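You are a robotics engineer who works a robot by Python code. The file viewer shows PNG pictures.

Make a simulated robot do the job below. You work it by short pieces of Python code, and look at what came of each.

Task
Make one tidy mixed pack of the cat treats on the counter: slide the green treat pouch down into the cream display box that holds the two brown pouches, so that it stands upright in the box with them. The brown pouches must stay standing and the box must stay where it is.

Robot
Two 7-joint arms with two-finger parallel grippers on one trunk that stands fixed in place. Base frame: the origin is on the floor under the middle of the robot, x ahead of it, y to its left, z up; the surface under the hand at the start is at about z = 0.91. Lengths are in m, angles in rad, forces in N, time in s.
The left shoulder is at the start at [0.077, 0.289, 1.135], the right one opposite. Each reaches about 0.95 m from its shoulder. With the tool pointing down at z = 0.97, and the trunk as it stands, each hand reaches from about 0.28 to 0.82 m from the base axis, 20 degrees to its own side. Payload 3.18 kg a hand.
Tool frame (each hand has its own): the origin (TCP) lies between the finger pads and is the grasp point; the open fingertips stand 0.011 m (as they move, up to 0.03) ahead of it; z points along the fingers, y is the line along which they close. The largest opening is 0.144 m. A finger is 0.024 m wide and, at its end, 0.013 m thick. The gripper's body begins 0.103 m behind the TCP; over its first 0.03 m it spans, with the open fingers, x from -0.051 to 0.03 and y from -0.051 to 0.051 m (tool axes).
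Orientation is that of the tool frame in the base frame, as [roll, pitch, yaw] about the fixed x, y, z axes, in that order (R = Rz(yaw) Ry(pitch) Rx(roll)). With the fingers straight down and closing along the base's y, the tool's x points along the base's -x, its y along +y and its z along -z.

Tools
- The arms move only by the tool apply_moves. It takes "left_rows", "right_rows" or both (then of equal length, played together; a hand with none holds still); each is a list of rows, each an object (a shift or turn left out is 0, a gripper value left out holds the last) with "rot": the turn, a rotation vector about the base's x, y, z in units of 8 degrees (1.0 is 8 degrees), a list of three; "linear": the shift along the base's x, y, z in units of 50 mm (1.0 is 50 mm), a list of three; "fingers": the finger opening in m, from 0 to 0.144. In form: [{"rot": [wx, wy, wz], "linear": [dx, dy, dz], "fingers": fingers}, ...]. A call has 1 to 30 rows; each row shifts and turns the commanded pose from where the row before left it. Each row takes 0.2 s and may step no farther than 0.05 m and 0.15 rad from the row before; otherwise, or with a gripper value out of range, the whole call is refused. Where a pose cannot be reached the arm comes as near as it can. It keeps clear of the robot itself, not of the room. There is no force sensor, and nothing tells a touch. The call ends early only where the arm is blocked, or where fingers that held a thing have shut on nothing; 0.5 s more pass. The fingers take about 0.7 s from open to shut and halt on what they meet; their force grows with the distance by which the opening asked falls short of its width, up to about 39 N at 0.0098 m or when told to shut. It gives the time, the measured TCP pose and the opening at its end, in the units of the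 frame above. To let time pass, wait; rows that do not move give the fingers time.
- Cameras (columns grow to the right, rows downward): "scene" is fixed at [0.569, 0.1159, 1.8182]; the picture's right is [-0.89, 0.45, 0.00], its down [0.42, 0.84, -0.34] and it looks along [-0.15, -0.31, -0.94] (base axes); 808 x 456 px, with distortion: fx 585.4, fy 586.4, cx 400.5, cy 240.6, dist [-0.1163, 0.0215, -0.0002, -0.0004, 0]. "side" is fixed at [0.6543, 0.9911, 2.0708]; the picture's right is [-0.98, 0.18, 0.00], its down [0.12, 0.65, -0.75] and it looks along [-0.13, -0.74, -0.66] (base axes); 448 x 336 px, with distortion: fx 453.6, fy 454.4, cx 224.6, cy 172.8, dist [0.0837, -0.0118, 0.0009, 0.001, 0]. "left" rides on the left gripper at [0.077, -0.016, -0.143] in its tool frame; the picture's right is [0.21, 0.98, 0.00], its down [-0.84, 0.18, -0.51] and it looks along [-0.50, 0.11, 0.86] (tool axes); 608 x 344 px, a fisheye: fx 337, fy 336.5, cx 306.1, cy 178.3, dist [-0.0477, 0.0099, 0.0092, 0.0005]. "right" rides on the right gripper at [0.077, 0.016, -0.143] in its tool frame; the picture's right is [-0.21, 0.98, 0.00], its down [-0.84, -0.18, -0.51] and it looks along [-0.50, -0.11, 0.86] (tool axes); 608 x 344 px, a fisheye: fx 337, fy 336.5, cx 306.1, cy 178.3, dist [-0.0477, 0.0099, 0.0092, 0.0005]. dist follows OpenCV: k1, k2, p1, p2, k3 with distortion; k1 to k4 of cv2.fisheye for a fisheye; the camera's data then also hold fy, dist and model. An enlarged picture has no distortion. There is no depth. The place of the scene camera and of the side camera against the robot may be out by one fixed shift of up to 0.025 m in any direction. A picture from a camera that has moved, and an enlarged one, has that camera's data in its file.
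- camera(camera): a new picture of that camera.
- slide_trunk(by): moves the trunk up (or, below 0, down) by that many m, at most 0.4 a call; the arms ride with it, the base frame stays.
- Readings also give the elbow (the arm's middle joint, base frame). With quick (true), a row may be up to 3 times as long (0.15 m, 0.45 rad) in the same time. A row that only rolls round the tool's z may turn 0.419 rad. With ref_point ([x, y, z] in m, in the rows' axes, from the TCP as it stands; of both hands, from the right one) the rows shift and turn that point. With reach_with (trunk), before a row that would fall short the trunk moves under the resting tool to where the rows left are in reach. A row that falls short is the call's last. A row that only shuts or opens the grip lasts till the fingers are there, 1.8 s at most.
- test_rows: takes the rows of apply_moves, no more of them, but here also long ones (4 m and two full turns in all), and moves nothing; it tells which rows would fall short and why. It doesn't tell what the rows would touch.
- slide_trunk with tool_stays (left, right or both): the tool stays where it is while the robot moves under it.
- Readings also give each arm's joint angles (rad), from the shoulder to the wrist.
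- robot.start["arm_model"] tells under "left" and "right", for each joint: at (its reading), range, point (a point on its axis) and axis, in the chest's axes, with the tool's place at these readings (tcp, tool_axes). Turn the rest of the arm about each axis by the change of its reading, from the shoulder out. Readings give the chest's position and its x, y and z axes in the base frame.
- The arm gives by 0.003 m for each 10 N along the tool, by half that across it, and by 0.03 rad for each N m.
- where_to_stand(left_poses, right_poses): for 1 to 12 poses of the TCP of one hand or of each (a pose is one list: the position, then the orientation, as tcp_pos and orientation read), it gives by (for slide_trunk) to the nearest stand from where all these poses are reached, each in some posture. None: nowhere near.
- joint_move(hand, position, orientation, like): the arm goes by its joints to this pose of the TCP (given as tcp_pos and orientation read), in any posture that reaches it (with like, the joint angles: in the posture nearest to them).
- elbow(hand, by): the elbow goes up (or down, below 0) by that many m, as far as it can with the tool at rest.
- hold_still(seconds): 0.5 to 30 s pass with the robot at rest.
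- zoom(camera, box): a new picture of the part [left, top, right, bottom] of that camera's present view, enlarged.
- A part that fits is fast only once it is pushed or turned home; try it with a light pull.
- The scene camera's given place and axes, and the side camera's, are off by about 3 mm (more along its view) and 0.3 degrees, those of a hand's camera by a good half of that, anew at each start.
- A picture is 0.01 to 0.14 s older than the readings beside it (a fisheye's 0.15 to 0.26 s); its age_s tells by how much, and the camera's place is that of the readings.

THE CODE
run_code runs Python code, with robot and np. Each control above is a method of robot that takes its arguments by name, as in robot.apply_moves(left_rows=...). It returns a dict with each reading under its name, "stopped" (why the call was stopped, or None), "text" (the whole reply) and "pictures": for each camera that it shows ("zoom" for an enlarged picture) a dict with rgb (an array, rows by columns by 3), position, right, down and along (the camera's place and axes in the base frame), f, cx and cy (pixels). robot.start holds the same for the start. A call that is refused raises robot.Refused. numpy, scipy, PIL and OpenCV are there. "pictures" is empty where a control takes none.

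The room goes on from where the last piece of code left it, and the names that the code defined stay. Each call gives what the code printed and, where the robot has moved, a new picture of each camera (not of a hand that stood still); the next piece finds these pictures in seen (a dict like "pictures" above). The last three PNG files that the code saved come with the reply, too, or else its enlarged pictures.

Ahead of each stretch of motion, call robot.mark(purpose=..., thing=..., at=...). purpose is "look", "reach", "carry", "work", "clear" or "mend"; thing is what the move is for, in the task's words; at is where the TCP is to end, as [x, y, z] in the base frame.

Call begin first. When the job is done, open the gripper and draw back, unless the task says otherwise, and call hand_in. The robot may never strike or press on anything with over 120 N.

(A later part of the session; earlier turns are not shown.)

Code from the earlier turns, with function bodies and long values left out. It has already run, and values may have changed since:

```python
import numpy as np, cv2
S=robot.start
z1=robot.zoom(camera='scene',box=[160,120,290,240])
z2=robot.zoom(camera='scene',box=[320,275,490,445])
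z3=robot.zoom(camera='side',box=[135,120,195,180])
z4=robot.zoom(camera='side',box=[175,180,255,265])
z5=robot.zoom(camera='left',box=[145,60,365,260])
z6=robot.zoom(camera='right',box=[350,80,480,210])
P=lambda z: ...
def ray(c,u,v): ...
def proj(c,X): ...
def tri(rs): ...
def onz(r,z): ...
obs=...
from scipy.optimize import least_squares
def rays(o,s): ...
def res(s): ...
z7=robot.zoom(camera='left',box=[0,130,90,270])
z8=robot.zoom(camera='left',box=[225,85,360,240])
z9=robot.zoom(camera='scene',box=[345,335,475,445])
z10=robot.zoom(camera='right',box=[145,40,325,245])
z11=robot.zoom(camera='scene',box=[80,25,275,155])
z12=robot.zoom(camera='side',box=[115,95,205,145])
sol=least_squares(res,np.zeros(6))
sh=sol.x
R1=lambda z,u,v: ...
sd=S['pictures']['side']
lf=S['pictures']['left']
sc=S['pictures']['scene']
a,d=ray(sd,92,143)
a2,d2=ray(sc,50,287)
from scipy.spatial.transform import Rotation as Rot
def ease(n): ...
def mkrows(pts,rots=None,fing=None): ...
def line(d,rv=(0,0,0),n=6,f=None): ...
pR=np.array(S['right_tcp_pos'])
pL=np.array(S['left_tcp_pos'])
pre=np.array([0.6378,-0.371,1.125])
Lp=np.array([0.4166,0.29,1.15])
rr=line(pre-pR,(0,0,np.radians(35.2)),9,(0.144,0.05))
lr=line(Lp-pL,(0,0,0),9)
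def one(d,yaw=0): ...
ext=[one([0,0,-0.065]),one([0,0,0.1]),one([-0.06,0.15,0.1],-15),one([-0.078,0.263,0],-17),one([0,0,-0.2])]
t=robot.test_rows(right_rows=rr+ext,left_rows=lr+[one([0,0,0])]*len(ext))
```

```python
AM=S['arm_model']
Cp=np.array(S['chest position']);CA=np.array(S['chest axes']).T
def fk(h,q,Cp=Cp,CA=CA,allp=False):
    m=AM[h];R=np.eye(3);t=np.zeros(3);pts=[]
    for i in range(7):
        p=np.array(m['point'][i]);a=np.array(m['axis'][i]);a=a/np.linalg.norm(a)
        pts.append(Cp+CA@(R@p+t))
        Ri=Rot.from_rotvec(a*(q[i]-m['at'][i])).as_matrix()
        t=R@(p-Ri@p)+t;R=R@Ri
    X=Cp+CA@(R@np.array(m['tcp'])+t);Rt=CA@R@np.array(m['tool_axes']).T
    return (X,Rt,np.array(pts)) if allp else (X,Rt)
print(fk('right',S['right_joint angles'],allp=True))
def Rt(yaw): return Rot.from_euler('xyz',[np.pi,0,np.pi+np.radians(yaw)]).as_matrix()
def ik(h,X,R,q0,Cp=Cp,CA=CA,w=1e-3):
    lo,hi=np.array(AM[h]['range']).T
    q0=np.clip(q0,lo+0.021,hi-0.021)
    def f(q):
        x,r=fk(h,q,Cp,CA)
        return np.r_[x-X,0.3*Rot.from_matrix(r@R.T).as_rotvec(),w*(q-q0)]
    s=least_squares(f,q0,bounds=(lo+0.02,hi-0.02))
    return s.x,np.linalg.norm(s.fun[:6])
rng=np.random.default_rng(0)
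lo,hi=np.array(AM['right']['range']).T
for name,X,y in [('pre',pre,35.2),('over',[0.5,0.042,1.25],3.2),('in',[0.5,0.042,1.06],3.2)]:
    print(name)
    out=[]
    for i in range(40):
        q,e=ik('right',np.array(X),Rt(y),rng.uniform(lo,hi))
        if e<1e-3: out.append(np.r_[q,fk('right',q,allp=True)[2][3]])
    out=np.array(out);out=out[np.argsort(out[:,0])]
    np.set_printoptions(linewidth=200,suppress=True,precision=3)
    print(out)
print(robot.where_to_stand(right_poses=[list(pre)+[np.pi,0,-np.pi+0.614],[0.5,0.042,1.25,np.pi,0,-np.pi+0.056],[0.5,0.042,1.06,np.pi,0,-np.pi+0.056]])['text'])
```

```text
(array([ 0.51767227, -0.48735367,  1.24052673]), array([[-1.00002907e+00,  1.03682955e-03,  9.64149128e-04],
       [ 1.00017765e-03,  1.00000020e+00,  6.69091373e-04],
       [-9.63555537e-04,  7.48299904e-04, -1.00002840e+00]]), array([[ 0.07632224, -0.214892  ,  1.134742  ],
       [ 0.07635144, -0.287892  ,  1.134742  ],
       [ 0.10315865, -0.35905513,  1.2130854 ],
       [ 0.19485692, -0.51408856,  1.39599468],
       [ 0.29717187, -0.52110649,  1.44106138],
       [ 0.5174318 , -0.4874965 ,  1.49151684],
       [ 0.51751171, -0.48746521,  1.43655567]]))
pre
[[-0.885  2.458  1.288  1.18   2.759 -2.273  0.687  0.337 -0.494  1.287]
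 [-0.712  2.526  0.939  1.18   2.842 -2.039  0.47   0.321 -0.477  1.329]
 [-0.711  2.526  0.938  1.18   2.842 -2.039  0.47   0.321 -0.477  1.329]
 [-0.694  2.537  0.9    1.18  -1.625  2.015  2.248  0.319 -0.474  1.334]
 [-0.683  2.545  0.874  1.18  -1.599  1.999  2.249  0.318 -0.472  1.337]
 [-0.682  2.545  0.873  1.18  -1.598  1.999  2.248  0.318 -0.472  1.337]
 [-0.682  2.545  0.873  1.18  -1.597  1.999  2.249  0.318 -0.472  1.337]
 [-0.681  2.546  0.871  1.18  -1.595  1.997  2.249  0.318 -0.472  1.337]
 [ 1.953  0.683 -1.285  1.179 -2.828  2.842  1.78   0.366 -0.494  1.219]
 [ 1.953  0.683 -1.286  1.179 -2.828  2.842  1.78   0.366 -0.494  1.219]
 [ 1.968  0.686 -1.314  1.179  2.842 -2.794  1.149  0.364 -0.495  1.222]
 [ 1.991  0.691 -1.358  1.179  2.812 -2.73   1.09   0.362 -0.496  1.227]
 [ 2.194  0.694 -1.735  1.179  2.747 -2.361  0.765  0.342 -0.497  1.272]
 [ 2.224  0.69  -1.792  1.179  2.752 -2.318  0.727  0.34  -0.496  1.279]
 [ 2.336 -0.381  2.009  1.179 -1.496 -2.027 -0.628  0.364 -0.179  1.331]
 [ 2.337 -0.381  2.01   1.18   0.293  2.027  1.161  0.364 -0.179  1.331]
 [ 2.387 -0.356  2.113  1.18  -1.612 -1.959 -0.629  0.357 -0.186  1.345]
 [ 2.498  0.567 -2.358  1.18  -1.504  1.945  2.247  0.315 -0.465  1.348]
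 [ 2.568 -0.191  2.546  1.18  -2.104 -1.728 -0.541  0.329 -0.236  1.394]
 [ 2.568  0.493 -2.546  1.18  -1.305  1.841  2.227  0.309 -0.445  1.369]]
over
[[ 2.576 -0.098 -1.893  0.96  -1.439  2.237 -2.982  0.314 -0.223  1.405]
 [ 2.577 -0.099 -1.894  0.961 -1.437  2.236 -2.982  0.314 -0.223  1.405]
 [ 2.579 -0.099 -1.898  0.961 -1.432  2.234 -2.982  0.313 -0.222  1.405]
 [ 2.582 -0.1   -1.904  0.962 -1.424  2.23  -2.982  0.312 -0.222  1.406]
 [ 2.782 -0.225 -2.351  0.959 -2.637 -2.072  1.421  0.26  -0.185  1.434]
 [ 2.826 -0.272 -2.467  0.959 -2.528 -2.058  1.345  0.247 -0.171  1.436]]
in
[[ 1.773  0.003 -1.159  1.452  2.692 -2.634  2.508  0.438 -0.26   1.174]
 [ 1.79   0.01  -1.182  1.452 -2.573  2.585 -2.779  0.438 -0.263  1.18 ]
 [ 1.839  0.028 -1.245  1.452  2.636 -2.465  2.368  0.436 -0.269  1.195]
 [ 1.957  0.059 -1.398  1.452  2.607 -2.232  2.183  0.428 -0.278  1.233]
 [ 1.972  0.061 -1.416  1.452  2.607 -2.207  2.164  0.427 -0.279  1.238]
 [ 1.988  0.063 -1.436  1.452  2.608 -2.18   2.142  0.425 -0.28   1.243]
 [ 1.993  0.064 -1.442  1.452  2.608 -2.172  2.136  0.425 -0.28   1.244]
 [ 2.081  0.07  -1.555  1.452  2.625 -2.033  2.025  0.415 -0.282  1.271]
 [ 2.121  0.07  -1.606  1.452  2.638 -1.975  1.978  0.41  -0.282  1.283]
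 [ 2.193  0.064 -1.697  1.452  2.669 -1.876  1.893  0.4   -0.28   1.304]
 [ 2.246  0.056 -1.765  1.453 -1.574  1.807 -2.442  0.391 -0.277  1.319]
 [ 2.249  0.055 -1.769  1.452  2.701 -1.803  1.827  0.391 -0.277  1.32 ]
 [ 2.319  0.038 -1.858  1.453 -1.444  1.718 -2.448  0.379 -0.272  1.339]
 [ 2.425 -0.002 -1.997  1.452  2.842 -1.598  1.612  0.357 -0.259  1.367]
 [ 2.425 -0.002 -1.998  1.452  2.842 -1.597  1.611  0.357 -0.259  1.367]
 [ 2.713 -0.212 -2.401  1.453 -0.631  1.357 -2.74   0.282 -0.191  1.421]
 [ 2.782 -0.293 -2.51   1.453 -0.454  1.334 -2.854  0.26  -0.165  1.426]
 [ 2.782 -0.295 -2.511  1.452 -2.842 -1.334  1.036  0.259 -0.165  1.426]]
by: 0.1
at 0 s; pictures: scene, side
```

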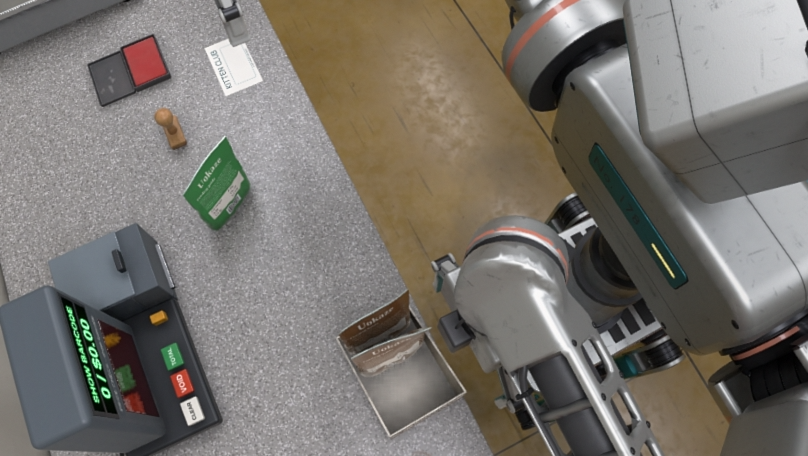

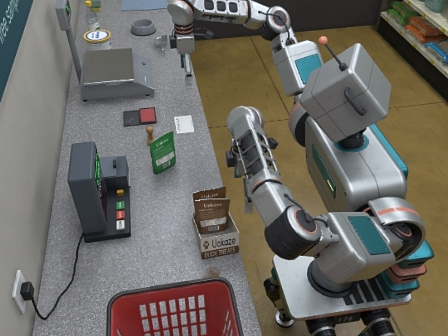

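```python
from scipy.optimize import minimize
def RT(yaw,pitch=0,flip=0):
    # pitch>0: fingers point forward (away from robot) within the pouch plane
    return (Rot.from_euler('z',yaw,degrees=True)*Rot.from_euler('y',-pitch,degrees=True)*Rot.from_euler('xyz',[np.pi,0,np.pi+flip*np.pi])).as_matrix()
def best(X,R,q0,dz=0):
    C=Cp+[0,0,dz]
    q,e=ik('right',np.array(X),R,q0,Cp=C)
    def eq(v):
        x,r=fk('right',v[:7],C);return np.r_[x-X,0.3*Rot.from_matrix(r@R.T).as_rotvec()]
    s=minimize(lambda v:-v[7]+0.002*np.sum((v[:7]-q)**2),np.r_[q,0],constraints=[{'type':'eq','fun':eq},{'type':'ineq','fun':lambda v:np.r_[v[:7]-lo-v[7],hi-v[:7]-v[7]]}],method='SLSQP',options={'maxiter':40})
    return s.x[:7],s.x[7],np.linalg.norm(eq(s.x))
WP=[('pre',[0.638,-0.371,1.15],35.2),('grasp',[0.638,-0.371,1.06],35.2),('lift',[0.6,-0.25,1.22],25),('over',[0.5,0.042,1.245],3.2),('in',[0.5,0.042,1.06],3.2)]
import time
for flip,qs in [(0,[2.3,0.6,-2.0,1.2,-1.8,2.1,2.2]),(0,[2.2,0.69,-1.7,1.2,2.5,-2.3,0.7]),(1,[2.3,0.6,-2.0,1.2,-1.8,2.1,-0.9])]:
  for pitch in (0,20,40):
    for dz in (0,):
        q=np.array(qs);print('flip',flip,'pitch',pitch,'dz',dz)
        for n,X,y in WP:
            q,m,e=best(np.array(X),RT(y,pitch,flip),q,dz)
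            print('   ',n,q.round(2),round(m,2),round(e,4),fk('right',q,Cp+[0,0,dz],allp=True)[2][3])
```

```text
flip 0 pitch 0 dz 0
    pre [ 2.34  0.64 -1.97  1.12 -1.94  2.26  2.14] 0.6 0.0 [ 0.332 -0.481  1.311]
    grasp [ 2.11  0.76 -1.76  1.3  -2.07  2.17  2.31] 0.69 0.0 [ 0.34  -0.515  1.245]
    lift [ 2.46  0.45 -1.94  1.14 -1.83  2.35  2.48] 0.51 0.0 [ 0.331 -0.421  1.36 ]
    over [ 2.24 -0.09 -1.25  0.98 -2.54  2.88  3.02] -0.02 0.0 [ 0.38  -0.225  1.327]
    in [ 1.7  -0.03 -1.06  1.45 -3.03  2.96  3.17] -0.17 0.0 [ 0.439 -0.248  1.149]
flip 0 pitch 20 dz 0
    pre [ 1.98  0.91 -1.27  1.44 -2.21  2.19  2.35] 0.65 0.0 [ 0.313 -0.556  1.211]
    grasp [ 1.67  0.96 -1.07  1.6  -2.3   2.1   2.44] 0.56 0.0 [ 0.308 -0.571  1.142]
    lift [ 2.02  0.67 -1.1   1.53 -2.47  2.5   2.64] 0.36 0.0 [ 0.36  -0.492  1.243]
    over [ 2.12 -0.04 -1.04  1.36 -2.99  2.95  3.13] -0.12 0.0 [ 0.401 -0.246  1.297]
    in [ 1.67  0.   -1.09  1.75 -3.21  2.88  3.35] -0.35 0.0 [ 0.441 -0.261  1.139]
flip 0 pitch 40 dz 0
    pre [ 1.45  0.97 -0.58  1.7  -2.33  2.04  2.47] 0.53 0.0 [ 0.295 -0.579  1.106]
    grasp [ 1.12  0.98 -0.41  1.82 -2.36  1.91  2.5 ] 0.5 0.0 [ 0.271 -0.583  1.042]
    lift [ 1.68  0.73 -0.67  1.86 -2.66  2.37  2.79] 0.21 0.0 [ 0.361 -0.516  1.155]
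    over [ 2.08 -0.   -1.05  1.68 -3.17  2.87  3.31] -0.31 0.0 [ 0.408 -0.26   1.285]
    in [ 1.7   0.03 -1.22  2.   -3.4   2.8   3.54] -0.54 0.0 [ 0.441 -0.27   1.144]
flip 0 pitch 0 dz 0
    pre [ 2.22  0.66 -1.71  1.12  2.81 -2.45  0.81] 0.05 0.0 [ 0.345 -0.488  1.282]
    grasp [ 1.99  0.76 -1.55  1.3   2.58 -2.33  0.81] 0.28 0.0 [ 0.349 -0.517  1.217]
    lift [ 2.39  0.47 -1.8   1.14  3.05 -2.46  1.21] -0.19 0.0 [ 0.342 -0.426  1.344]
    over [ 2.34 -0.07 -1.45  0.98  3.14 -2.57  2.18] -0.27 0.0 [ 0.363 -0.232  1.354]
    in [ 1.96  0.06 -1.4   1.45  2.61 -2.22  2.18] 0.26 0.0 [ 0.428 -0.279  1.235]
flip 0 pitch 20 dz 0
    pre [ 1.94  0.9  -1.21  1.44  2.47 -2.23  0.78] 0.4 0.0 [ 0.316 -0.554  1.205]
    grasp [ 1.64  0.95 -1.03  1.6   2.27 -2.13  0.74] 0.59 0.0 [ 0.31  -0.569  1.137]
    lift [ 2.23  0.72 -1.43  1.53  2.58 -2.17  1.21] 0.28 0.0 [ 0.327 -0.505  1.288]
    over [ 2.35  0.05 -1.37  1.36  2.67 -2.28  2.16] 0.19 0.0 [ 0.363 -0.274  1.361]
    in [ 2.14  0.12 -1.57  1.75  2.26 -1.88  2.18] 0.52 0.0 [ 0.406 -0.3    1.291]
flip 0 pitch 40 dz 0
    pre [ 1.46  0.98 -0.6   1.7   2.18 -2.02  0.68] 0.68 0.0 [ 0.293 -0.581  1.108]
    grasp [ 1.18  1.04 -0.52  1.82  2.01 -1.81  0.55] 0.69 0.0 [ 0.261 -0.594  1.06 ]
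    lift [ 1.82  0.83 -0.88  1.86  2.21 -2.12  1.29] 0.65 0.0 [ 0.336 -0.539  1.186]
    over [ 2.45  0.12 -1.45  1.68  2.31 -2.03  2.21] 0.52 0.0 [ 0.342 -0.3    1.385]
    in [ 2.12  0.11 -1.57  2.    1.95 -1.98  2.49] 0.51 0.0 [ 0.409 -0.295  1.285]
flip 1 pitch 0 dz 0
    pre [ 2.34  0.64 -1.97  1.12 -1.94  2.26 -1.  ] 0.6 0.0 [ 0.332 -0.481  1.311]
    grasp [ 2.15  0.75 -1.83  1.3  -2.    2.12 -0.81] 0.74 0.0 [ 0.338 -0.514  1.253]
    lift [ 2.46  0.45 -1.94  1.14 -1.83  2.35 -0.67] 0.51 0.0 [ 0.331 -0.421  1.36 ]
    over [ 2.41 -0.06 -1.57  0.98 -1.87  2.44  0.16] 0.34 0.0 [ 0.351 -0.233  1.369]
    in [ 2.09  0.07 -1.57  1.45 -1.86  2.02  0.67] 0.47 0.0 [ 0.414 -0.282  1.274]
flip 1 pitch 20 dz 0
    pre [ 2.13  0.92 -1.51  1.44 -2.01  2.03 -0.71] 0.83 0.0 [ 0.297 -0.559  1.239]
    grasp [ 2.02  1.01 -1.58  1.6  -1.94  1.79 -0.56] 0.92 0.0 [ 0.285 -0.58   1.204]
    lift [ 2.25  0.72 -1.46  1.53 -2.05  2.15 -0.3 ] 0.72 0.0 [ 0.325 -0.505  1.292]
    over [ 2.49  0.06 -1.56  1.37 -1.83  2.06  0.59] 0.46 0.0 [ 0.333 -0.279  1.395]
    in [ 2.14  0.12 -1.57  1.76 -2.07  1.87  0.99] 0.52 0.0 [ 0.406 -0.3    1.292]
flip 1 pitch 40 dz 0
    pre [ 2.16  1.16 -1.58  1.7  -1.74  1.49 -0.46] 0.81 0.0 [ 0.232 -0.61   1.211]
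    grasp [ 2.01  1.24 -1.63  1.82 -1.75  1.27 -0.38] 0.69 0.0 [ 0.217 -0.622  1.178]
    lift [ 2.31  0.95 -1.54  1.86 -1.91  1.62  0.07] 0.65 0.0 [ 0.271 -0.565  1.272]
    over [ 2.45  0.12 -1.45  1.68 -2.19  2.03  0.85] 0.52 0.0 [ 0.342 -0.3    1.385]
    in [ 2.22  0.1  -1.66  2.   -2.36  1.83  1.29] 0.5 0.0 [ 0.394 -0.294  1.316]
at 0 s; pictures: none, as the robot has not moved
```

```python
def eul(R): return Rot.from_matrix(R).as_euler('xyz').tolist()
pre=np.array([0.6378,-0.371,1.16])
qpre,m,e=best(pre,RT(35.2,0,1),np.array([2.34,0.64,-1.97,1.12,-1.94,2.26,-1.0]));print(qpre,m,e)
q0=np.array(S['right_joint angles'])
for s in np.linspace(0,1,21):
    X,R,pp=fk('right',q0+(qpre-q0)*s,allp=True)
    print(round(s,2),X,'z',R[:,2],'elbow',pp[3])
print(robot.where_to_stand(right_poses=[list(pre)+eul(RT(35.2,0,1)),[0.638,-0.371,1.06]+eul(RT(35.2,0,1)),[0.5,0.042,1.25]+eul(RT(3.2,0,1)),[0.5,0.042,1.06]+eul(RT(3.2,0,1))])['text'])
import inspect
print(inspect.signature(robot.mark))
```

```text
[ 2.36   0.62  -1.985  1.089 -1.93   2.282 -1.027] 0.5805967645800908 1.30486427403756e-11
0.0 [ 0.518 -0.487  1.241] z [ 0.001  0.001 -1.   ] elbow [ 0.195 -0.514  1.396]
0.05 [ 0.489 -0.547  1.246] z [ 0.053  0.048 -0.997] elbow [ 0.157 -0.541  1.385]
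0.1 [ 0.458 -0.599  1.239] z [ 0.1    0.105 -0.989] elbow [ 0.124 -0.566  1.366]
0.15 [ 0.431 -0.64   1.221] z [ 0.141  0.171 -0.975] elbow [ 0.096 -0.589  1.341]
0.2 [ 0.409 -0.671  1.193] z [ 0.175  0.243 -0.954] elbow [ 0.076 -0.608  1.311]
0.25 [ 0.395 -0.691  1.159] z [ 0.201  0.318 -0.926] elbow [ 0.063 -0.624  1.278]
0.3 [ 0.391 -0.7    1.121] z [ 0.216  0.395 -0.893] elbow [ 0.059 -0.636  1.244]
0.35 [ 0.395 -0.698  1.083] z [ 0.218  0.468 -0.856] elbow [ 0.063 -0.645  1.21 ]
0.4 [ 0.409 -0.686  1.049] z [ 0.206  0.536 -0.819] elbow [ 0.075 -0.651  1.179]
0.45 [ 0.429 -0.666  1.02 ] z [ 0.181  0.594 -0.784] elbow [ 0.095 -0.652  1.152]
0.5 [ 0.454 -0.638  0.998] z [ 0.142  0.638 -0.757] elbow [ 0.121 -0.651  1.131]
0.55 [ 0.482 -0.606  0.985] z [ 0.094  0.666 -0.74 ] elbow [ 0.15  -0.645  1.118]
0.6 [ 0.51  -0.57   0.979] z [ 0.04   0.675 -0.737] elbow [ 0.183 -0.637  1.112]
0.65 [ 0.537 -0.533  0.982] z [-0.014  0.662 -0.749] elbow [ 0.216 -0.625  1.115]
0.7 [ 0.562 -0.497  0.991] z [-0.063  0.627 -0.776] elbow [ 0.248 -0.61   1.126]
0.75 [ 0.583 -0.463  1.007] z [-0.1    0.57  -0.816] elbow [ 0.277 -0.593  1.145]
0.8 [ 0.601 -0.433  1.028] z [-0.12   0.491 -0.863] elbow [ 0.302 -0.573  1.171]
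0.85 [ 0.615 -0.409  1.053] z [-0.12   0.391 -0.912] elbow [ 0.32  -0.551  1.203]
0.9 [ 0.626 -0.39   1.084] z [-0.099  0.274 -0.957] elbow [ 0.332 -0.528  1.238]
0.95 [ 0.634 -0.377  1.119] z [-0.058  0.142 -0.988] elbow [ 0.335 -0.502  1.277]
1.0 [ 0.638 -0.371  1.16 ] z [-0. -0. -1.] elbow [ 0.331 -0.476  1.317]
by: 0.1
(**given)
at 0 s; pictures: scene, side
```

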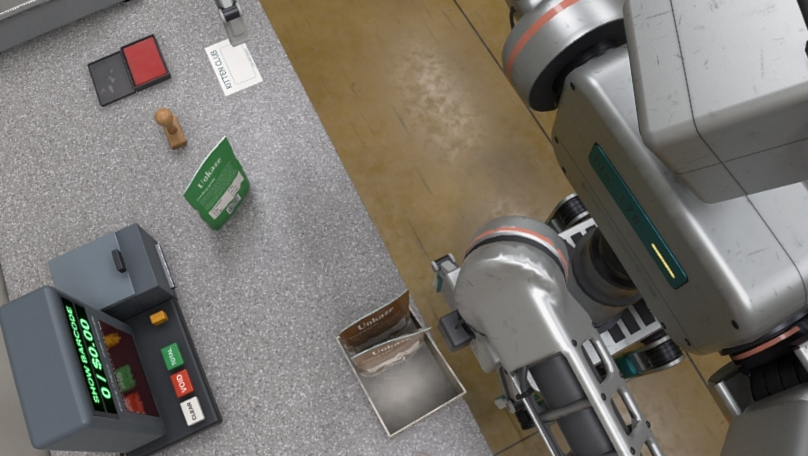

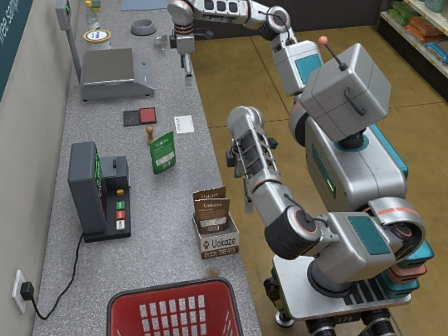

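```python
def w(**k):
    try: return robot.where_to_stand(**k)['text']
    except Exception as ex: return repr(ex)
for z in (1.06,1.15,1.2,1.25):
    print(z,'R',w(right_poses=[[0.5,0.042,z]+eul(RT(3.2,0,1))]),'| mirror L',w(left_poses=[[0.5,-0.042,z]+eul(RT(-3.2,0,1))]),'| both',w(right_poses=[[0.5,0.042,z]+eul(RT(3.2,0,1))],left_poses=[list(Lp)+eul(RT(0))]))
print(w(right_poses=[[0.638,-0.371,1.2]+eul(RT(35.2,0,1)),[0.638,-0.371,1.06]+eul(RT(35.2,0,1))]))
print(robot.test_rows(left_rows=lr)['text'])
```

```text
1.06 R by: 0.1 | mirror L by: 0.0 | both by: 0.1
1.15 R by: 0.1 | mirror L by: 0.1 | both by: 0.1
1.2 R by: 0.1 | mirror L by: 0.1 | both by: 0.1
1.25 R by: 0.1 | mirror L by: 0.1 | both by: 0.1
by: 0.1
every row is in reach
at 0 s; pictures: scene, side
```

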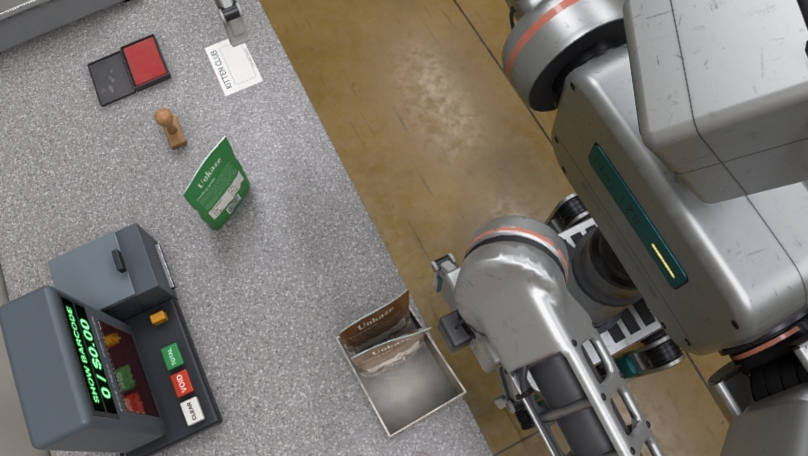

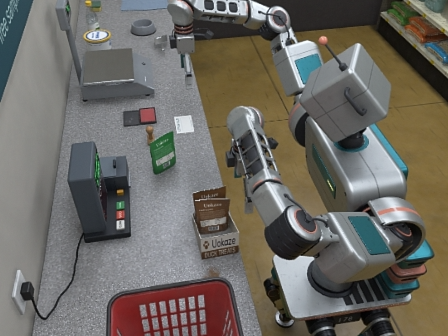

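```python
robot.mark(purpose='reach',thing='green treat pouch',at=[0.638,-0.371,1.06])
r=robot.slide_trunk(by=0.1);print(r['text'])
Cp=np.array(r['chest position']);CA=np.array(r['chest axes']).T
def best(X,R,q0):
    q,e=ik('right',np.array(X),R,q0,Cp=Cp,CA=CA)
    def eq(v):
        x,r=fk('right',v[:7],Cp,CA);return np.r_[x-X,0.3*Rot.from_matrix(r@R.T).as_rotvec()]
    s=minimize(lambda v:-v[7]+0.002*np.sum((v[:7]-q)**2),np.r_[q,0],constraints=[{'type':'eq','fun':eq},{'type':'ineq','fun':lambda v:np.r_[v[:7]-lo-v[7],hi-v[:7]-v[7]]}],method='SLSQP',options={'maxiter':40})
    return s.x[:7],s.x[7],np.linalg.norm(eq(s.x))
q=qpre
for n,X,y in WP:
    q,m,e=best(np.array(X),RT(y,0,1),q);print(n,q,round(m,2),round(e,4))
pre=np.array([0.6378,-0.371,1.19])
qpre,m,e=best(pre,RT(35.2,0,1),qpre);print(qpre,m,e)
q0=np.array(r['right_joint angles'])
for s in np.linspace(0,1,11):
    X,R,pp=fk('right',q0+(qpre-q0)*s,Cp,CA,allp=True)
    print(round(s,2),X,'z',R[:,2],'elbow',pp[3])
```

```text
time: 1.9
left_tcp_pos: [0.4175, 0.0454, 1.2383]
left_orientation: [3.139, 0.0, -3.139]
left_finger_gap: 0.1441
left_joint angles: [2.208, 0.312, -1.611, 1.714, -1.62, 2.012, -2.398]
left_elbow: [0.339, 0.371, 1.4479]
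right_tcp_pos: [0.5183, -0.4876, 1.3412]
right_orientation: [3.14, -0.001, 3.14]
right_finger_gap: 0.1436
right_joint angles: [-0.363, 2.559, 0.33, 1.166, -1.389, 2.133, 2.44]
right_elbow: [0.191, -0.478, 1.5194]
trunk travel left (down, up): [-0.317, 0.052]
chest position: [0.0305, 0.0006, 1.2395]
chest axes: [[1.0, 0.0, -0.0035], [0.0, 1.0, -0.0001], [0.0035, 0.0001, 1.0]]
pre [ 1.971  0.693 -1.808  1.19  -2.017  2.105 -0.856] 0.76 0.0
grasp [ 1.797  0.749 -1.745  1.287 -2.042  1.946 -0.721] 0.82 0.0
lift [ 2.13   0.534 -1.844  1.288 -1.863  2.141 -0.454] 0.72 0.0
over [ 2.094  0.005 -1.571  1.197 -1.851  2.187  0.413] 0.41 0.0
in [ 1.733  0.073 -1.572  1.467 -2.05   1.949  0.705] 0.47 0.0
[ 2.056  0.651 -1.868  1.12  -1.987  2.164 -0.929] 0.6980639040110931 4.0485485265983224e-13
0.0 [ 0.518 -0.488  1.341] z [-0.001  0.002 -1.   ] elbow [ 0.189 -0.48   1.518]
0.1 [ 0.45  -0.611  1.349] z [ 0.107  0.076 -0.991] elbow [ 0.114 -0.54   1.496]
0.2 [ 0.387 -0.695  1.305] z [ 0.183  0.187 -0.965] elbow [ 0.057 -0.589  1.446]
0.3 [ 0.354 -0.734  1.227] z [ 0.226  0.322 -0.919] elbow [ 0.03  -0.625  1.379]
0.4 [ 0.361 -0.727  1.142] z [ 0.223  0.46  -0.859] elbow [ 0.035 -0.646  1.308]
0.5 [ 0.402 -0.684  1.074] z [ 0.17   0.572 -0.803] elbow [ 0.072 -0.653  1.25 ]
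0.6 [ 0.462 -0.616  1.039] z [ 0.075  0.626 -0.776] elbow [ 0.131 -0.643  1.216]
0.7 [ 0.522 -0.538  1.037] z [-0.03   0.599 -0.8  ] elbow [ 0.2   -0.62   1.214]
0.8 [ 0.573 -0.465  1.065] z [-0.1    0.48  -0.872] elbow [ 0.264 -0.585  1.243]
0.9 [ 0.612 -0.407  1.117] z [-0.094  0.273 -0.958] elbow [ 0.309 -0.539  1.3  ]
1.0 [ 0.638 -0.371  1.19 ] z [-0.  0. -1.] elbow [ 0.327 -0.485  1.374]
at 2 s; pictures: scene, right, left, side
```

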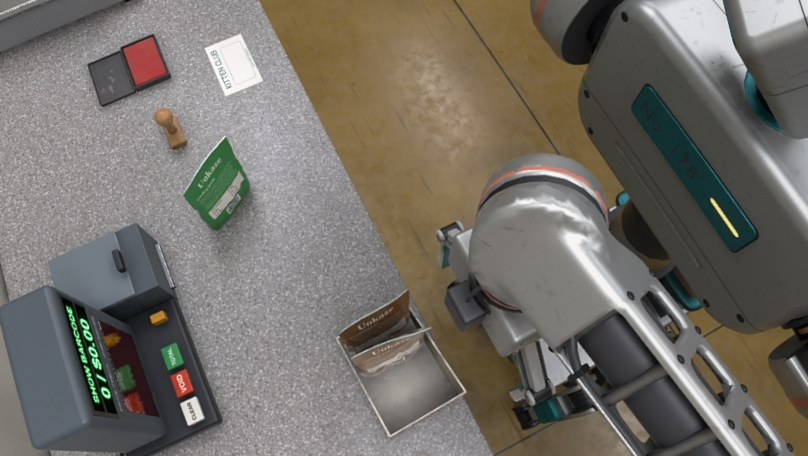

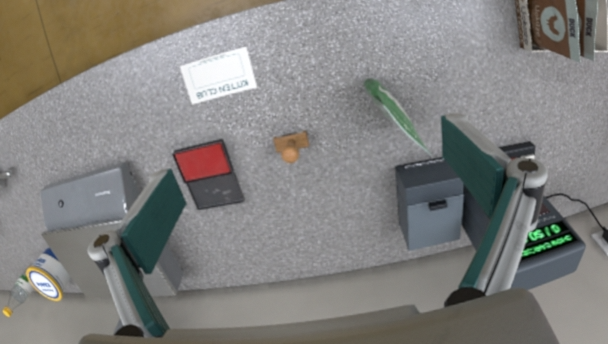

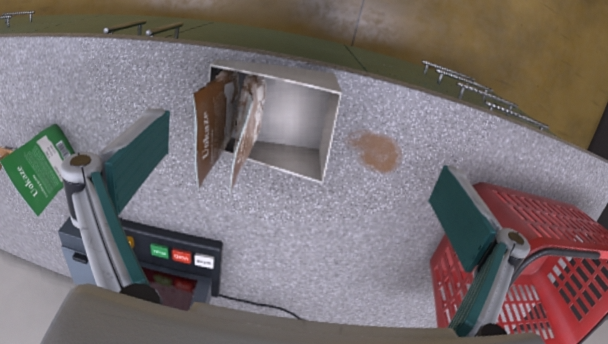

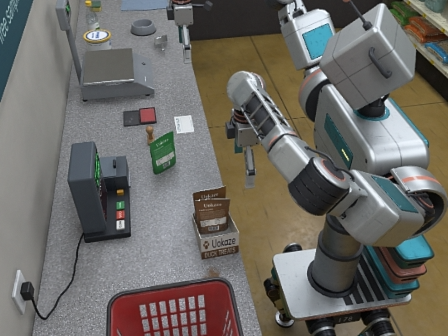

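```python
z13=robot.zoom(camera='left',box=[185,50,350,195])
pre=np.array([0.6378,-0.371,1.20])
qpre,m,e=best(pre,RT(35.2,0,1),qpre)
try:
    r=robot.joint_move(hand='right',position=pre.tolist(),orientation=eul(RT(35.2,0,1)),like=qpre.tolist());print(r['text'])
except robot.Refused as ex: print('refused',ex)
```

```text
time: 8.6
left_tcp_pos: [0.4172, 0.0452, 1.2388]
left_orientation: [3.139, 0.0, -3.139]
left_finger_gap: 0.1441
left_joint angles: [2.217, 0.311, -1.62, 1.714, -1.609, 2.004, -2.396]
left_elbow: [0.336, 0.3699, 1.4485]
right_tcp_pos: [0.6368, -0.3707, 1.1998]
right_orientation: [-3.139, 0.0, 0.616]
right_finger_gap: 0.144
right_joint angles: [2.079, 0.637, -1.887, 1.096, -1.974, 2.182, -0.953]
right_elbow: [0.3274, -0.4813, 1.3843]
trunk travel left (down, up): [-0.317, 0.052]
chest position: [0.0305, 0.0006, 1.2398]
chest axes: [[1.0, 0.0, -0.0034], [0.0, 1.0, -0.0001], [0.0034, 0.0001, 1.0]]
at 9 s; pictures: scene, right, side, 037_zoom.png
```

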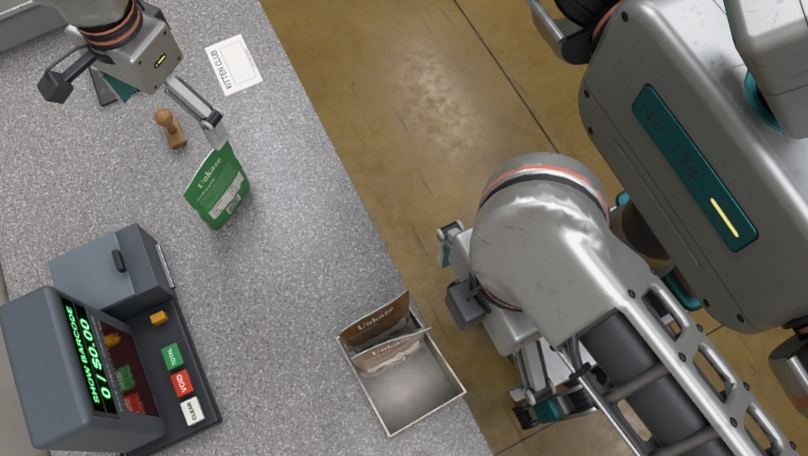

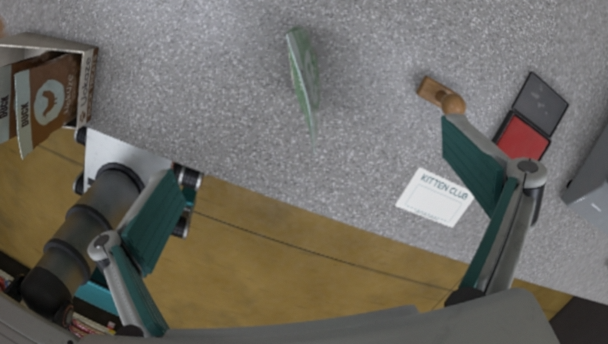

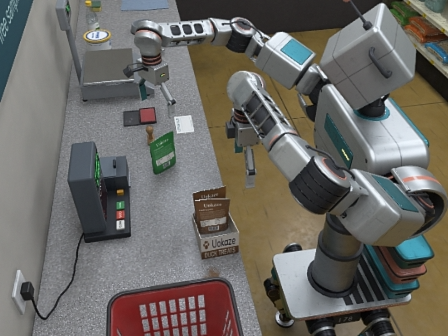

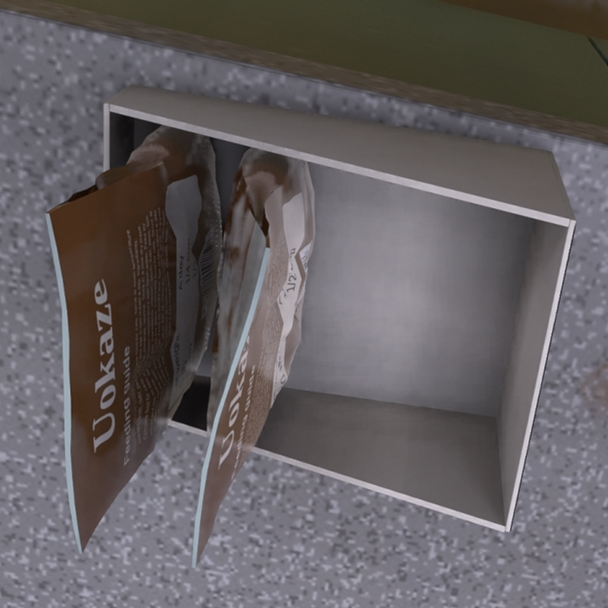

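```python
z14=robot.zoom(camera='right',box=[240,15,370,150])
z15=robot.zoom(camera='right',box=[0,20,110,165])
print(proj(P(z14),np.array([[0.5912,-0.4006,1.068],[0.682,-0.3369,1.067],[0.6385,-0.3724,1.068]])))
print(proj(P(z15),np.array([[0.5668,-0.0728,0.9452],[0.5611,-0.0486,1.0666],[0.4489,-0.0632,1.0659]])))
pR=np.array(r['right_tcp_pos']);pL=np.array(r['left_tcp_pos'])
Lp=np.array([0.417,0.29,1.2388])
ext=[one([0,0,-0.14]),one([0,0,0.08]),one([-0.06,0.15,0.105],-15),one([-0.078,0.263,0],-17),one([0,0,-0.185])]
t=robot.test_rows(right_rows=ext,left_rows=[one(Lp-pL)]+[one([0,0,0])]*4)
print(t['text'])
```

```text
[[350.38  605.027]
 [238.195  79.081]
 [319.535 367.166]]
[[487.131 245.444]
 [168.425 255.528]
 [264.759 528.822]]
every row is in reach
at 9 s; pictures: scene, side, 040_zoom.png, 041_zoom.png
```

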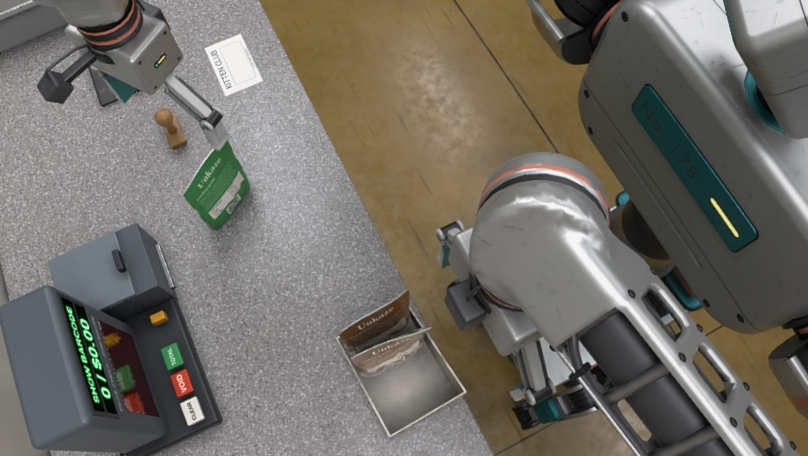

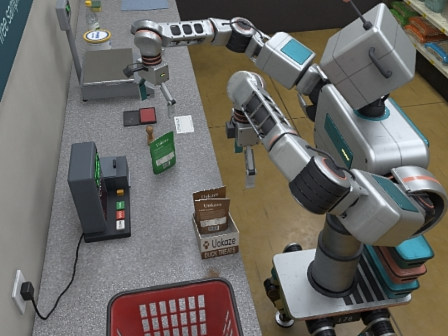

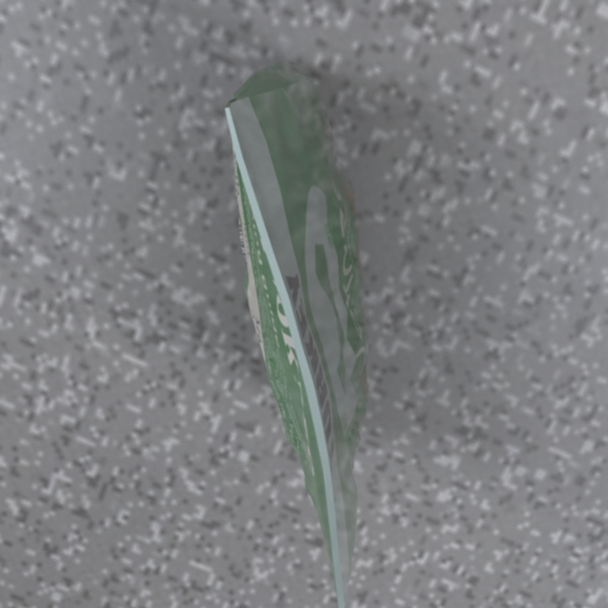

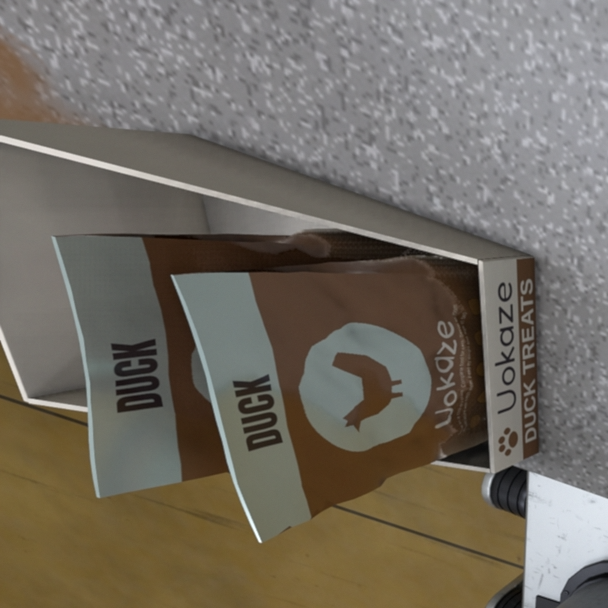

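```python
z16=robot.zoom(camera='right',box=[230,10,380,165])
z17=robot.zoom(camera='right',box=[385,65,575,235])
z18=robot.zoom(camera='left',box=[0,115,85,220])
for z in (z16,z17,z18):
    print({a:(b if a!='rgb' else b.shape) for a,b in z['pictures']['zoom'].items()})
print(z16['text'])
```

```text
{'position': array([ 0.709, -0.341,  1.342]), 'right': array([ 0.394, -0.919, -0.004]), 'down': array([-0.79 , -0.341,  0.509]), 'along': array([-0.469, -0.197, -0.861]), 'f': 1154.2, 'cx': 308.4, 'cy': 653.7, 'age_s': 0.241, 'rgb': (608, 608, 3)}
{'position': array([ 0.709, -0.341,  1.342]), 'right': array([ 0.394, -0.919, -0.004]), 'down': array([-0.79 , -0.341,  0.509]), 'along': array([-0.469, -0.197, -0.861]), 'f': 677.7, 'cx': -162.8, 'cy': 388.9, 'age_s': 0.241, 'rgb': (608, 608, 3)}
{'position': array([0.34 , 0.028, 1.381]), 'right': array([-0.209,  0.978,  0.003]), 'down': array([0.842, 0.178, 0.509]), 'along': array([ 0.497,  0.109, -0.861]), 'f': 1027.8, 'cx': 1419.7, 'cy': 355.0, 'age_s': 0.184, 'rgb': (608, 608, 3)}
3.42 times; it has an f, cx and cy of its own
at 9 s; pictures: 044_zoom.png, 045_zoom.png, 046_zoom.png
```

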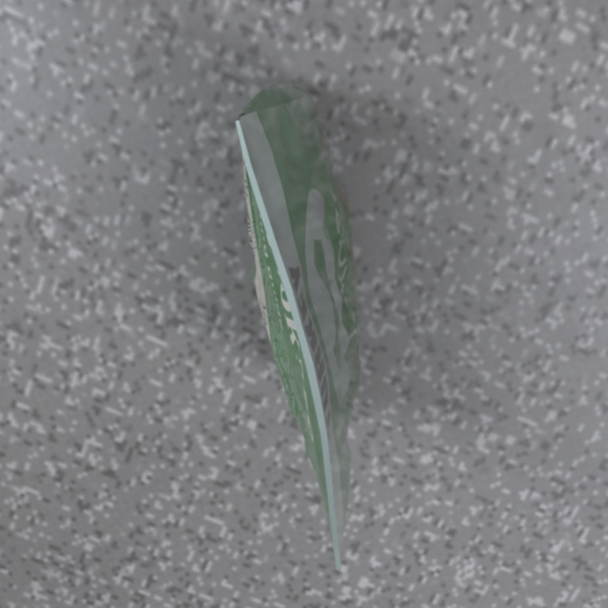

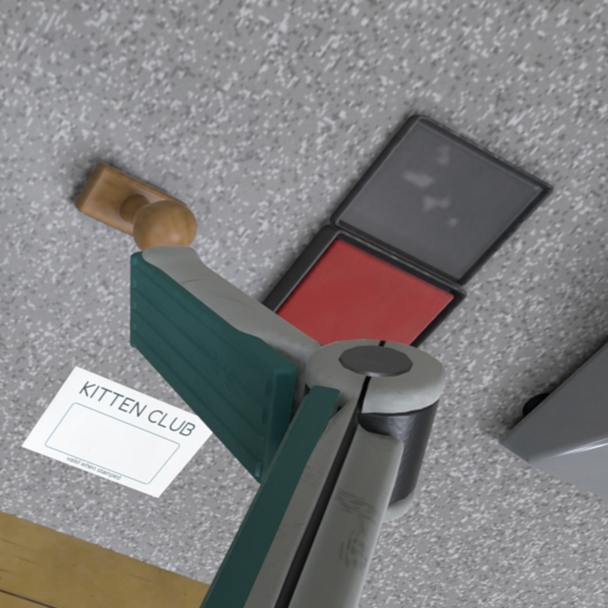

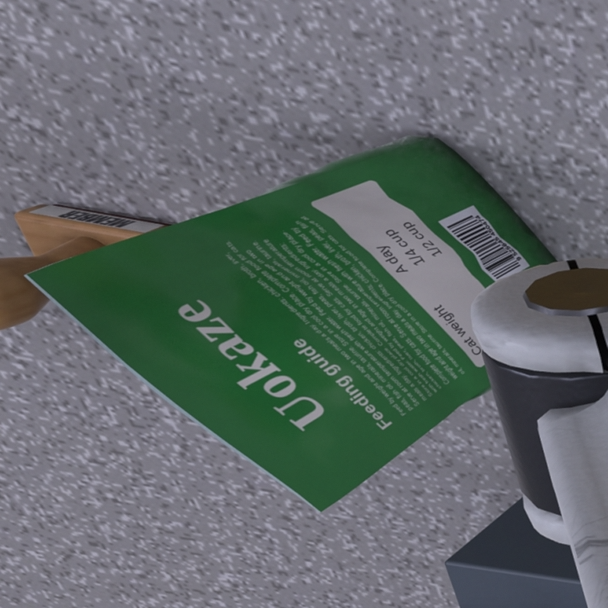

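```python
obs['gN']+=[(z16,338,570),(z18,24,275)]
obs['gF']+=[(z16,238,121),(z18,322,512)]
obs['card1']+=[(z17,22,446)]
obs['card2']+=[(z17,76,366)]
obs['knob']+=[(z17,165,227)]
obs['b1F']+=[(z15,173,275),(z13,82,554)]
obs['b1N']+=[(z15,260,543),(z13,48,212)]
obs['b2F']+=[(z15,54,237),(z13,195,569)]
obs['b2N']+=[(z15,98,498),(z13,269,248)]
obs['box_far_right']+=[(z15,483,260),(z9,104,13)]
obs['box_near_right']=[(z5,137,107),(z15,494,472),(z13,104,103)]
obs['box_near_left']+=[(z13,576,221),(z15,23,403)]
obs['box_far_left']+=[(z13,509,531)]
obs['box_near_left_bot']+=[(z13,553,153)]
obs['box_far_left_bot']+=[(z15,190,134)]
camof={}
for z in (z1,z2,z9,z11): camof[id(z)]='scene'
for z in (z3,z4,z12): camof[id(z)]='side'
for z in (z5,z7,z8,z13,z18): camof[id(z)]='left'
for z in (z6,z10,z14,z15,z16,z17): camof[id(z)]='right'
CN=['scene','side','left','right']
def corr(c,p,pp=None):
    B=np.stack([c['right'],c['down'],c['along']],1)
    if pp is not None: p=p+pp
    B2=B@Rot.from_rotvec(p[3:]).as_matrix()
    d={k:v for k,v in c.items()};d['position']=c['position']+B@p[:3];d['right'],d['down'],d['along']=B2.T
    return d
def pk(z): return (camof[id(z)],)+tuple(np.round(P(z)['position'],2))
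def bundle():
    global CP,PP,XX
    keys=list(obs);poses=sorted({pk(z) for o in obs.values() for z,_,_ in o if camof[id(z)] in('left','right')})
    X0=np.array([tri(rays(obs[k],sh))[0] for k in keys])
    def un(v):
        return dict(zip(CN,v[:24].reshape(4,6))),dict(zip(poses,v[24:24+6*len(poses)].reshape(-1,6))),v[24+6*len(poses):].reshape(-1,3)
    def f(v):
        cp,pp,X=un(v);r=[];cache={}
        for k,x in zip(keys,X):
            for z,u,w_ in obs[k]:
                if id(z) not in cache: cache[id(z)]=corr(P(z),cp[camof[id(z)]],pp.get(pk(z)))
                r+=list((proj(cache[id(z)],x)[0]-[u,w_])/1.3)
        for n in CN:
            s=[0.014]*3+[0.004]*3 if n in('scene','side') else [0.0015]*3+[0.0025]*3
            r+=list(cp[n]/s)
        for n in poses: r+=list(pp[n]/([0.0007]*3+[0.002]*3))
        return np.array(r)
    s=least_squares(f,np.r_[np.zeros(24+6*len(poses)),X0.ravel()],loss='soft_l1',f_scale=2.5,x_scale=0.001)
    CP,PP,X=un(s.x);XX=dict(zip(keys,X))
    sd=np.sqrt(np.diag(np.linalg.inv(s.jac.T@s.jac)))
    np.set_printoptions(precision=4)
    print('rms',np.sqrt(np.mean(s.fun**2)),np.abs(s.fun).max())
    for n in CN: print(n,CP[n])
    for n in poses: print(n[0],np.array(n[1:]),PP[n])
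    for k,e in zip(keys,un(sd)[2]): print(k,XX[k],e)
bundle()
```

```text
rms 0.6190930702617224 4.4471767535889315
scene [ 0.0158 -0.0048 -0.013   0.0043  0.0025 -0.0036]
side [ 0.0085 -0.0021 -0.0124  0.0007  0.0014 -0.0038]
left [-0.0007  0.0003  0.0011  0.0011  0.0003 -0.    ]
right [ 0.0003 -0.0011 -0.0012  0.0048 -0.0013  0.0002]
left [0.34 0.03 1.28] [-0.0005  0.0005  0.0002 -0.0003  0.      0.0015]
left [0.34 0.03 1.38] [ 0.0003 -0.0004  0.0001  0.001   0.0001 -0.0015]
right [ 0.44 -0.47  1.38] [ 0.     -0.0003 -0.      0.0003  0.0001 -0.0007]
right [ 0.71 -0.34  1.34] [ 0.0001  0.     -0.0002  0.0023 -0.0009  0.0008]
gN [ 0.5888 -0.3997  1.0666] [0.0007 0.0007 0.0017]
gF [ 0.6796 -0.3354  1.0659] [0.0008 0.0008 0.0017]
box_near_left [0.4339 0.0902 1.0127] [0.0011 0.0016 0.0018]
box_far_left [0.555  0.0971 1.0116] [0.0011 0.0016 0.0018]
box_far_right [ 0.5642 -0.0715  0.9503] [0.001  0.0013 0.002 ]
b2N [ 0.4447 -0.0017  1.0701] [0.001  0.0013 0.0016]
b2F [ 0.5569 -0.0119  1.0692] [0.001  0.0013 0.0016]
b1F [ 0.5589 -0.0484  1.0691] [0.0009 0.0012 0.0016]
b1N [ 0.4477 -0.0625  1.0701] [0.001  0.0012 0.0016]
box_near_right [ 0.4436 -0.0781  0.9518] [0.0011 0.0013 0.002 ]
card1 [ 0.4904 -0.5856  0.9145] [0.001  0.0014 0.0029]
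card2 [ 0.5658 -0.586   0.9131] [0.001  0.0014 0.0028]
card3 [ 0.5655 -0.7109  0.9151] [0.0011 0.0025 0.0036]
knob [ 0.6782 -0.5501  0.9724] [0.001  0.0012 0.0025]
box_far_left_bot [0.5543 0.0972 0.9114] [0.0012 0.0017 0.0021]
box_near_left_bot [0.434  0.0906 0.9133] [0.0013 0.0017 0.0025]
bar1 [ 0.6129 -0.3658  0.9289] [0.001  0.0013 0.0024]
bar2 [ 0.6401 -0.3465  0.9299] [0.001  0.0013 0.0023]
bar3 [ 0.6409 -0.3474  0.949 ] [0.001  0.0012 0.0023]
bar4 [ 0.6129 -0.3657  0.9487] [0.0009 0.0013 0.0023]
at 9 s; pictures: none, as the robot has not moved
```

```python
G=np.array([0.6353,-0.3692,1.062])
pR=np.array(r['right_tcp_pos']);pL=np.array(r['left_tcp_pos'])
Lp=np.array([0.47,0.28,1.235])
rr=line(G-pR,n=9,f=(0.144,0.036));lr=line(Lp-pL,n=9)
rr+=[{'fingers':0.024},{'fingers':0.0},{}];lr+=[{},{},{}]
robot.mark(purpose='reach',thing='green treat pouch',at=G.tolist())
r=robot.apply_moves(right_rows=rr,left_rows=lr);print(r['text'])
z19=robot.zoom(camera='side',box=[130,105,200,180])
z20=robot.zoom(camera='scene',box=[160,110,290,240])
```

```text
time: 11.8
left_tcp_pos: [0.4682, 0.2795, 1.2371]
left_orientation: [3.139, 0.0, -3.139]
left_finger_gap: 0.1441
left_joint angles: [2.334, 0.81, -1.869, 1.794, -1.758, 2.14, -2.93]
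left_elbow: [0.2553, 0.5287, 1.4218]
right_tcp_pos: [0.637, -0.3711, 1.0623]
right_orientation: [-3.137, -0.001, 0.614]
right_finger_gap: 0.0015
right_joint angles: [1.838, 0.745, -1.81, 1.293, -1.979, 1.908, -0.705]
right_elbow: [0.3305, -0.5136, 1.3066]
left joints allow a turn about the tool's z of: [0.0, -6.283]
right joints allow a turn about the tool's z of: [4.014, -2.269]
trunk travel left (down, up): [-0.317, 0.052]
chest position: [0.0304, 0.0005, 1.2398]
chest axes: [[1.0, 0.0, -0.0034], [0.0, 1.0, 0.0], [0.0034, 0.0, 1.0]]
at 12 s; pictures: scene, right, left, side, 048_zoom.png, 049_zoom.png
```

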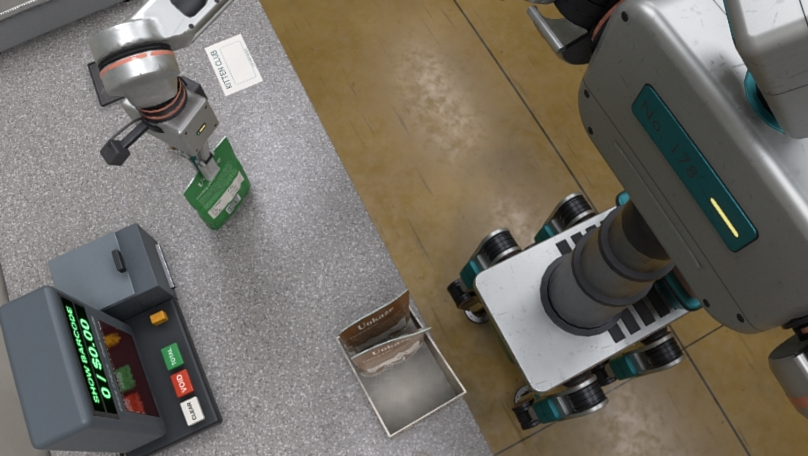

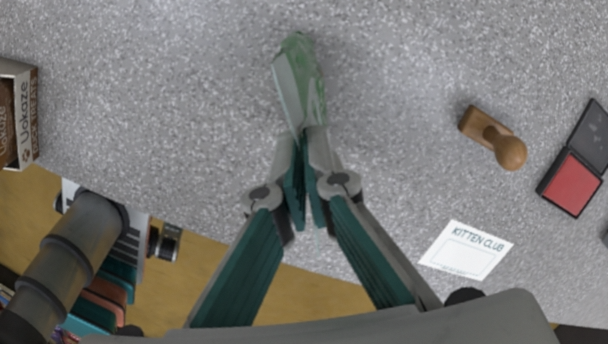

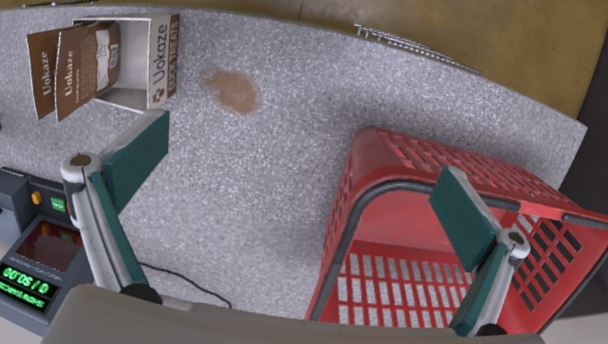

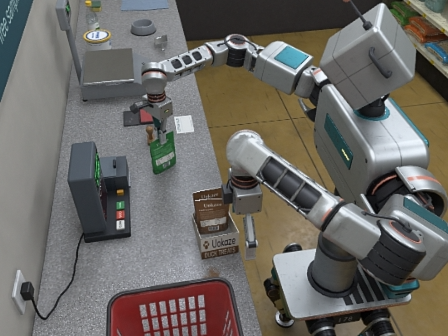

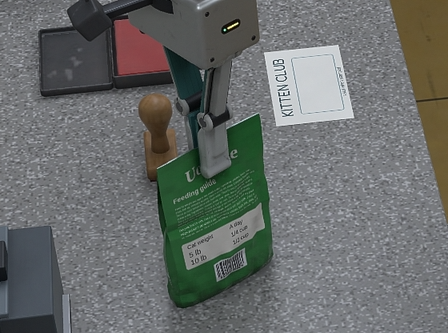

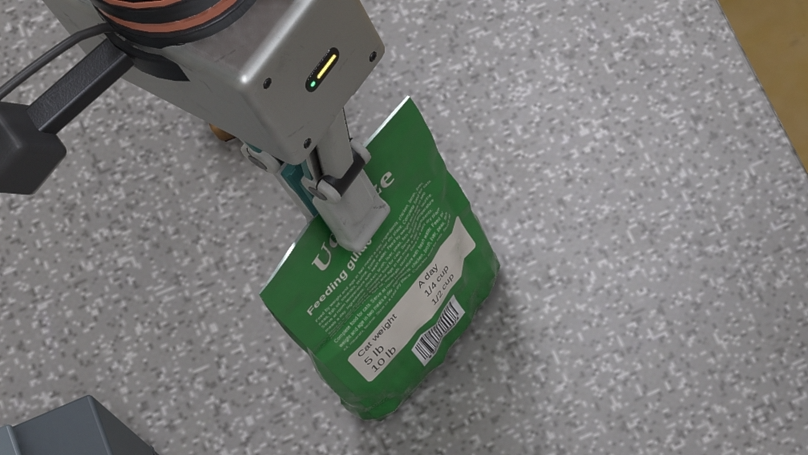

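```python
rG=r
z21=robot.zoom(camera='right',box=[230,20,380,170])
z22=robot.zoom(camera='left',box=[20,0,190,130])
pR=np.array(r['right_tcp_pos'])
bN,bF=XX['box_near_left'],XX['box_far_left']
ex=(bF-bN)+(XX['box_far_right']-XX['box_near_right']);ex[2]=0;ex/=np.linalg.norm(ex)
ey=(bN+bF-XX['box_far_right']-XX['box_near_right']);ey[2]=0;ey/=np.linalg.norm(ey)
print(np.degrees(np.arctan2(ex[1],ex[0])),np.degrees(np.arctan2(-ey[0],ey[1])))
slot=(bN+bF)/2-ey*0.053;print(slot)
over=np.array([slot[0],slot[1],1.24])
def bez(Ps,n):
    from math import comb
    Ps=np.array(Ps);k=len(Ps)-1;t=np.linspace(0,1,400)
    C=sum(comb(k,i)*np.outer(t**i*(1-t)**(k-i),Ps[i]) for i in range(k+1))
    L=np.r_[0,np.cumsum(np.linalg.norm(np.diff(C,axis=0),axis=1))]
    s=ease(n)*L[-1]
    return np.stack([np.interp(s,L,C[:,j]) for j in range(3)],1)
n=22
pts=bez([pR,pR+[0,0,0.19],over+[0.06,-0.2,0.04],over],n)
fr=np.clip((pts[:,1]-pR[1])/(over[1]-pR[1]),0,1)
rr=mkrows(pts,np.outer(fr,[0,0,np.radians(3.2-35.2)]))
print(pts)
print(robot.test_rows(right_rows=rr)['text'])
```

```text
3.201347429057266 3.219880370948805
[0.4974 0.0408 1.0122]
[[ 0.637  -0.3711  1.0623]
 [ 0.637  -0.3711  1.0655]
 [ 0.6369 -0.3708  1.0749]
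 [ 0.6364 -0.3695  1.0896]
 [ 0.6352 -0.3663  1.109 ]
 [ 0.6327 -0.3596  1.1319]
 [ 0.6285 -0.3481  1.1566]
 [ 0.6221 -0.3306  1.1809]
 [ 0.6136 -0.3074  1.2028]
 [ 0.6036 -0.2793  1.2209]
 [ 0.5924 -0.2478  1.2348]
 [ 0.5807 -0.2144  1.2446]
 [ 0.5689 -0.1802  1.2511]
 [ 0.5573 -0.1462  1.2546]
 [ 0.5462 -0.1131  1.2558]
 [ 0.5359 -0.0817  1.2552]
 [ 0.5265 -0.0526  1.2534]
 [ 0.5181 -0.0264  1.2507]
 [ 0.511  -0.0037  1.2477]
 [ 0.5052  0.0149  1.2448]
 [ 0.501   0.0289  1.2423]
 [ 0.4983  0.0377  1.2406]
 [ 0.4974  0.0408  1.24  ]]
every row is in reach
at 12 s; pictures: scene, side, 051_zoom.png, 052_zoom.png
```

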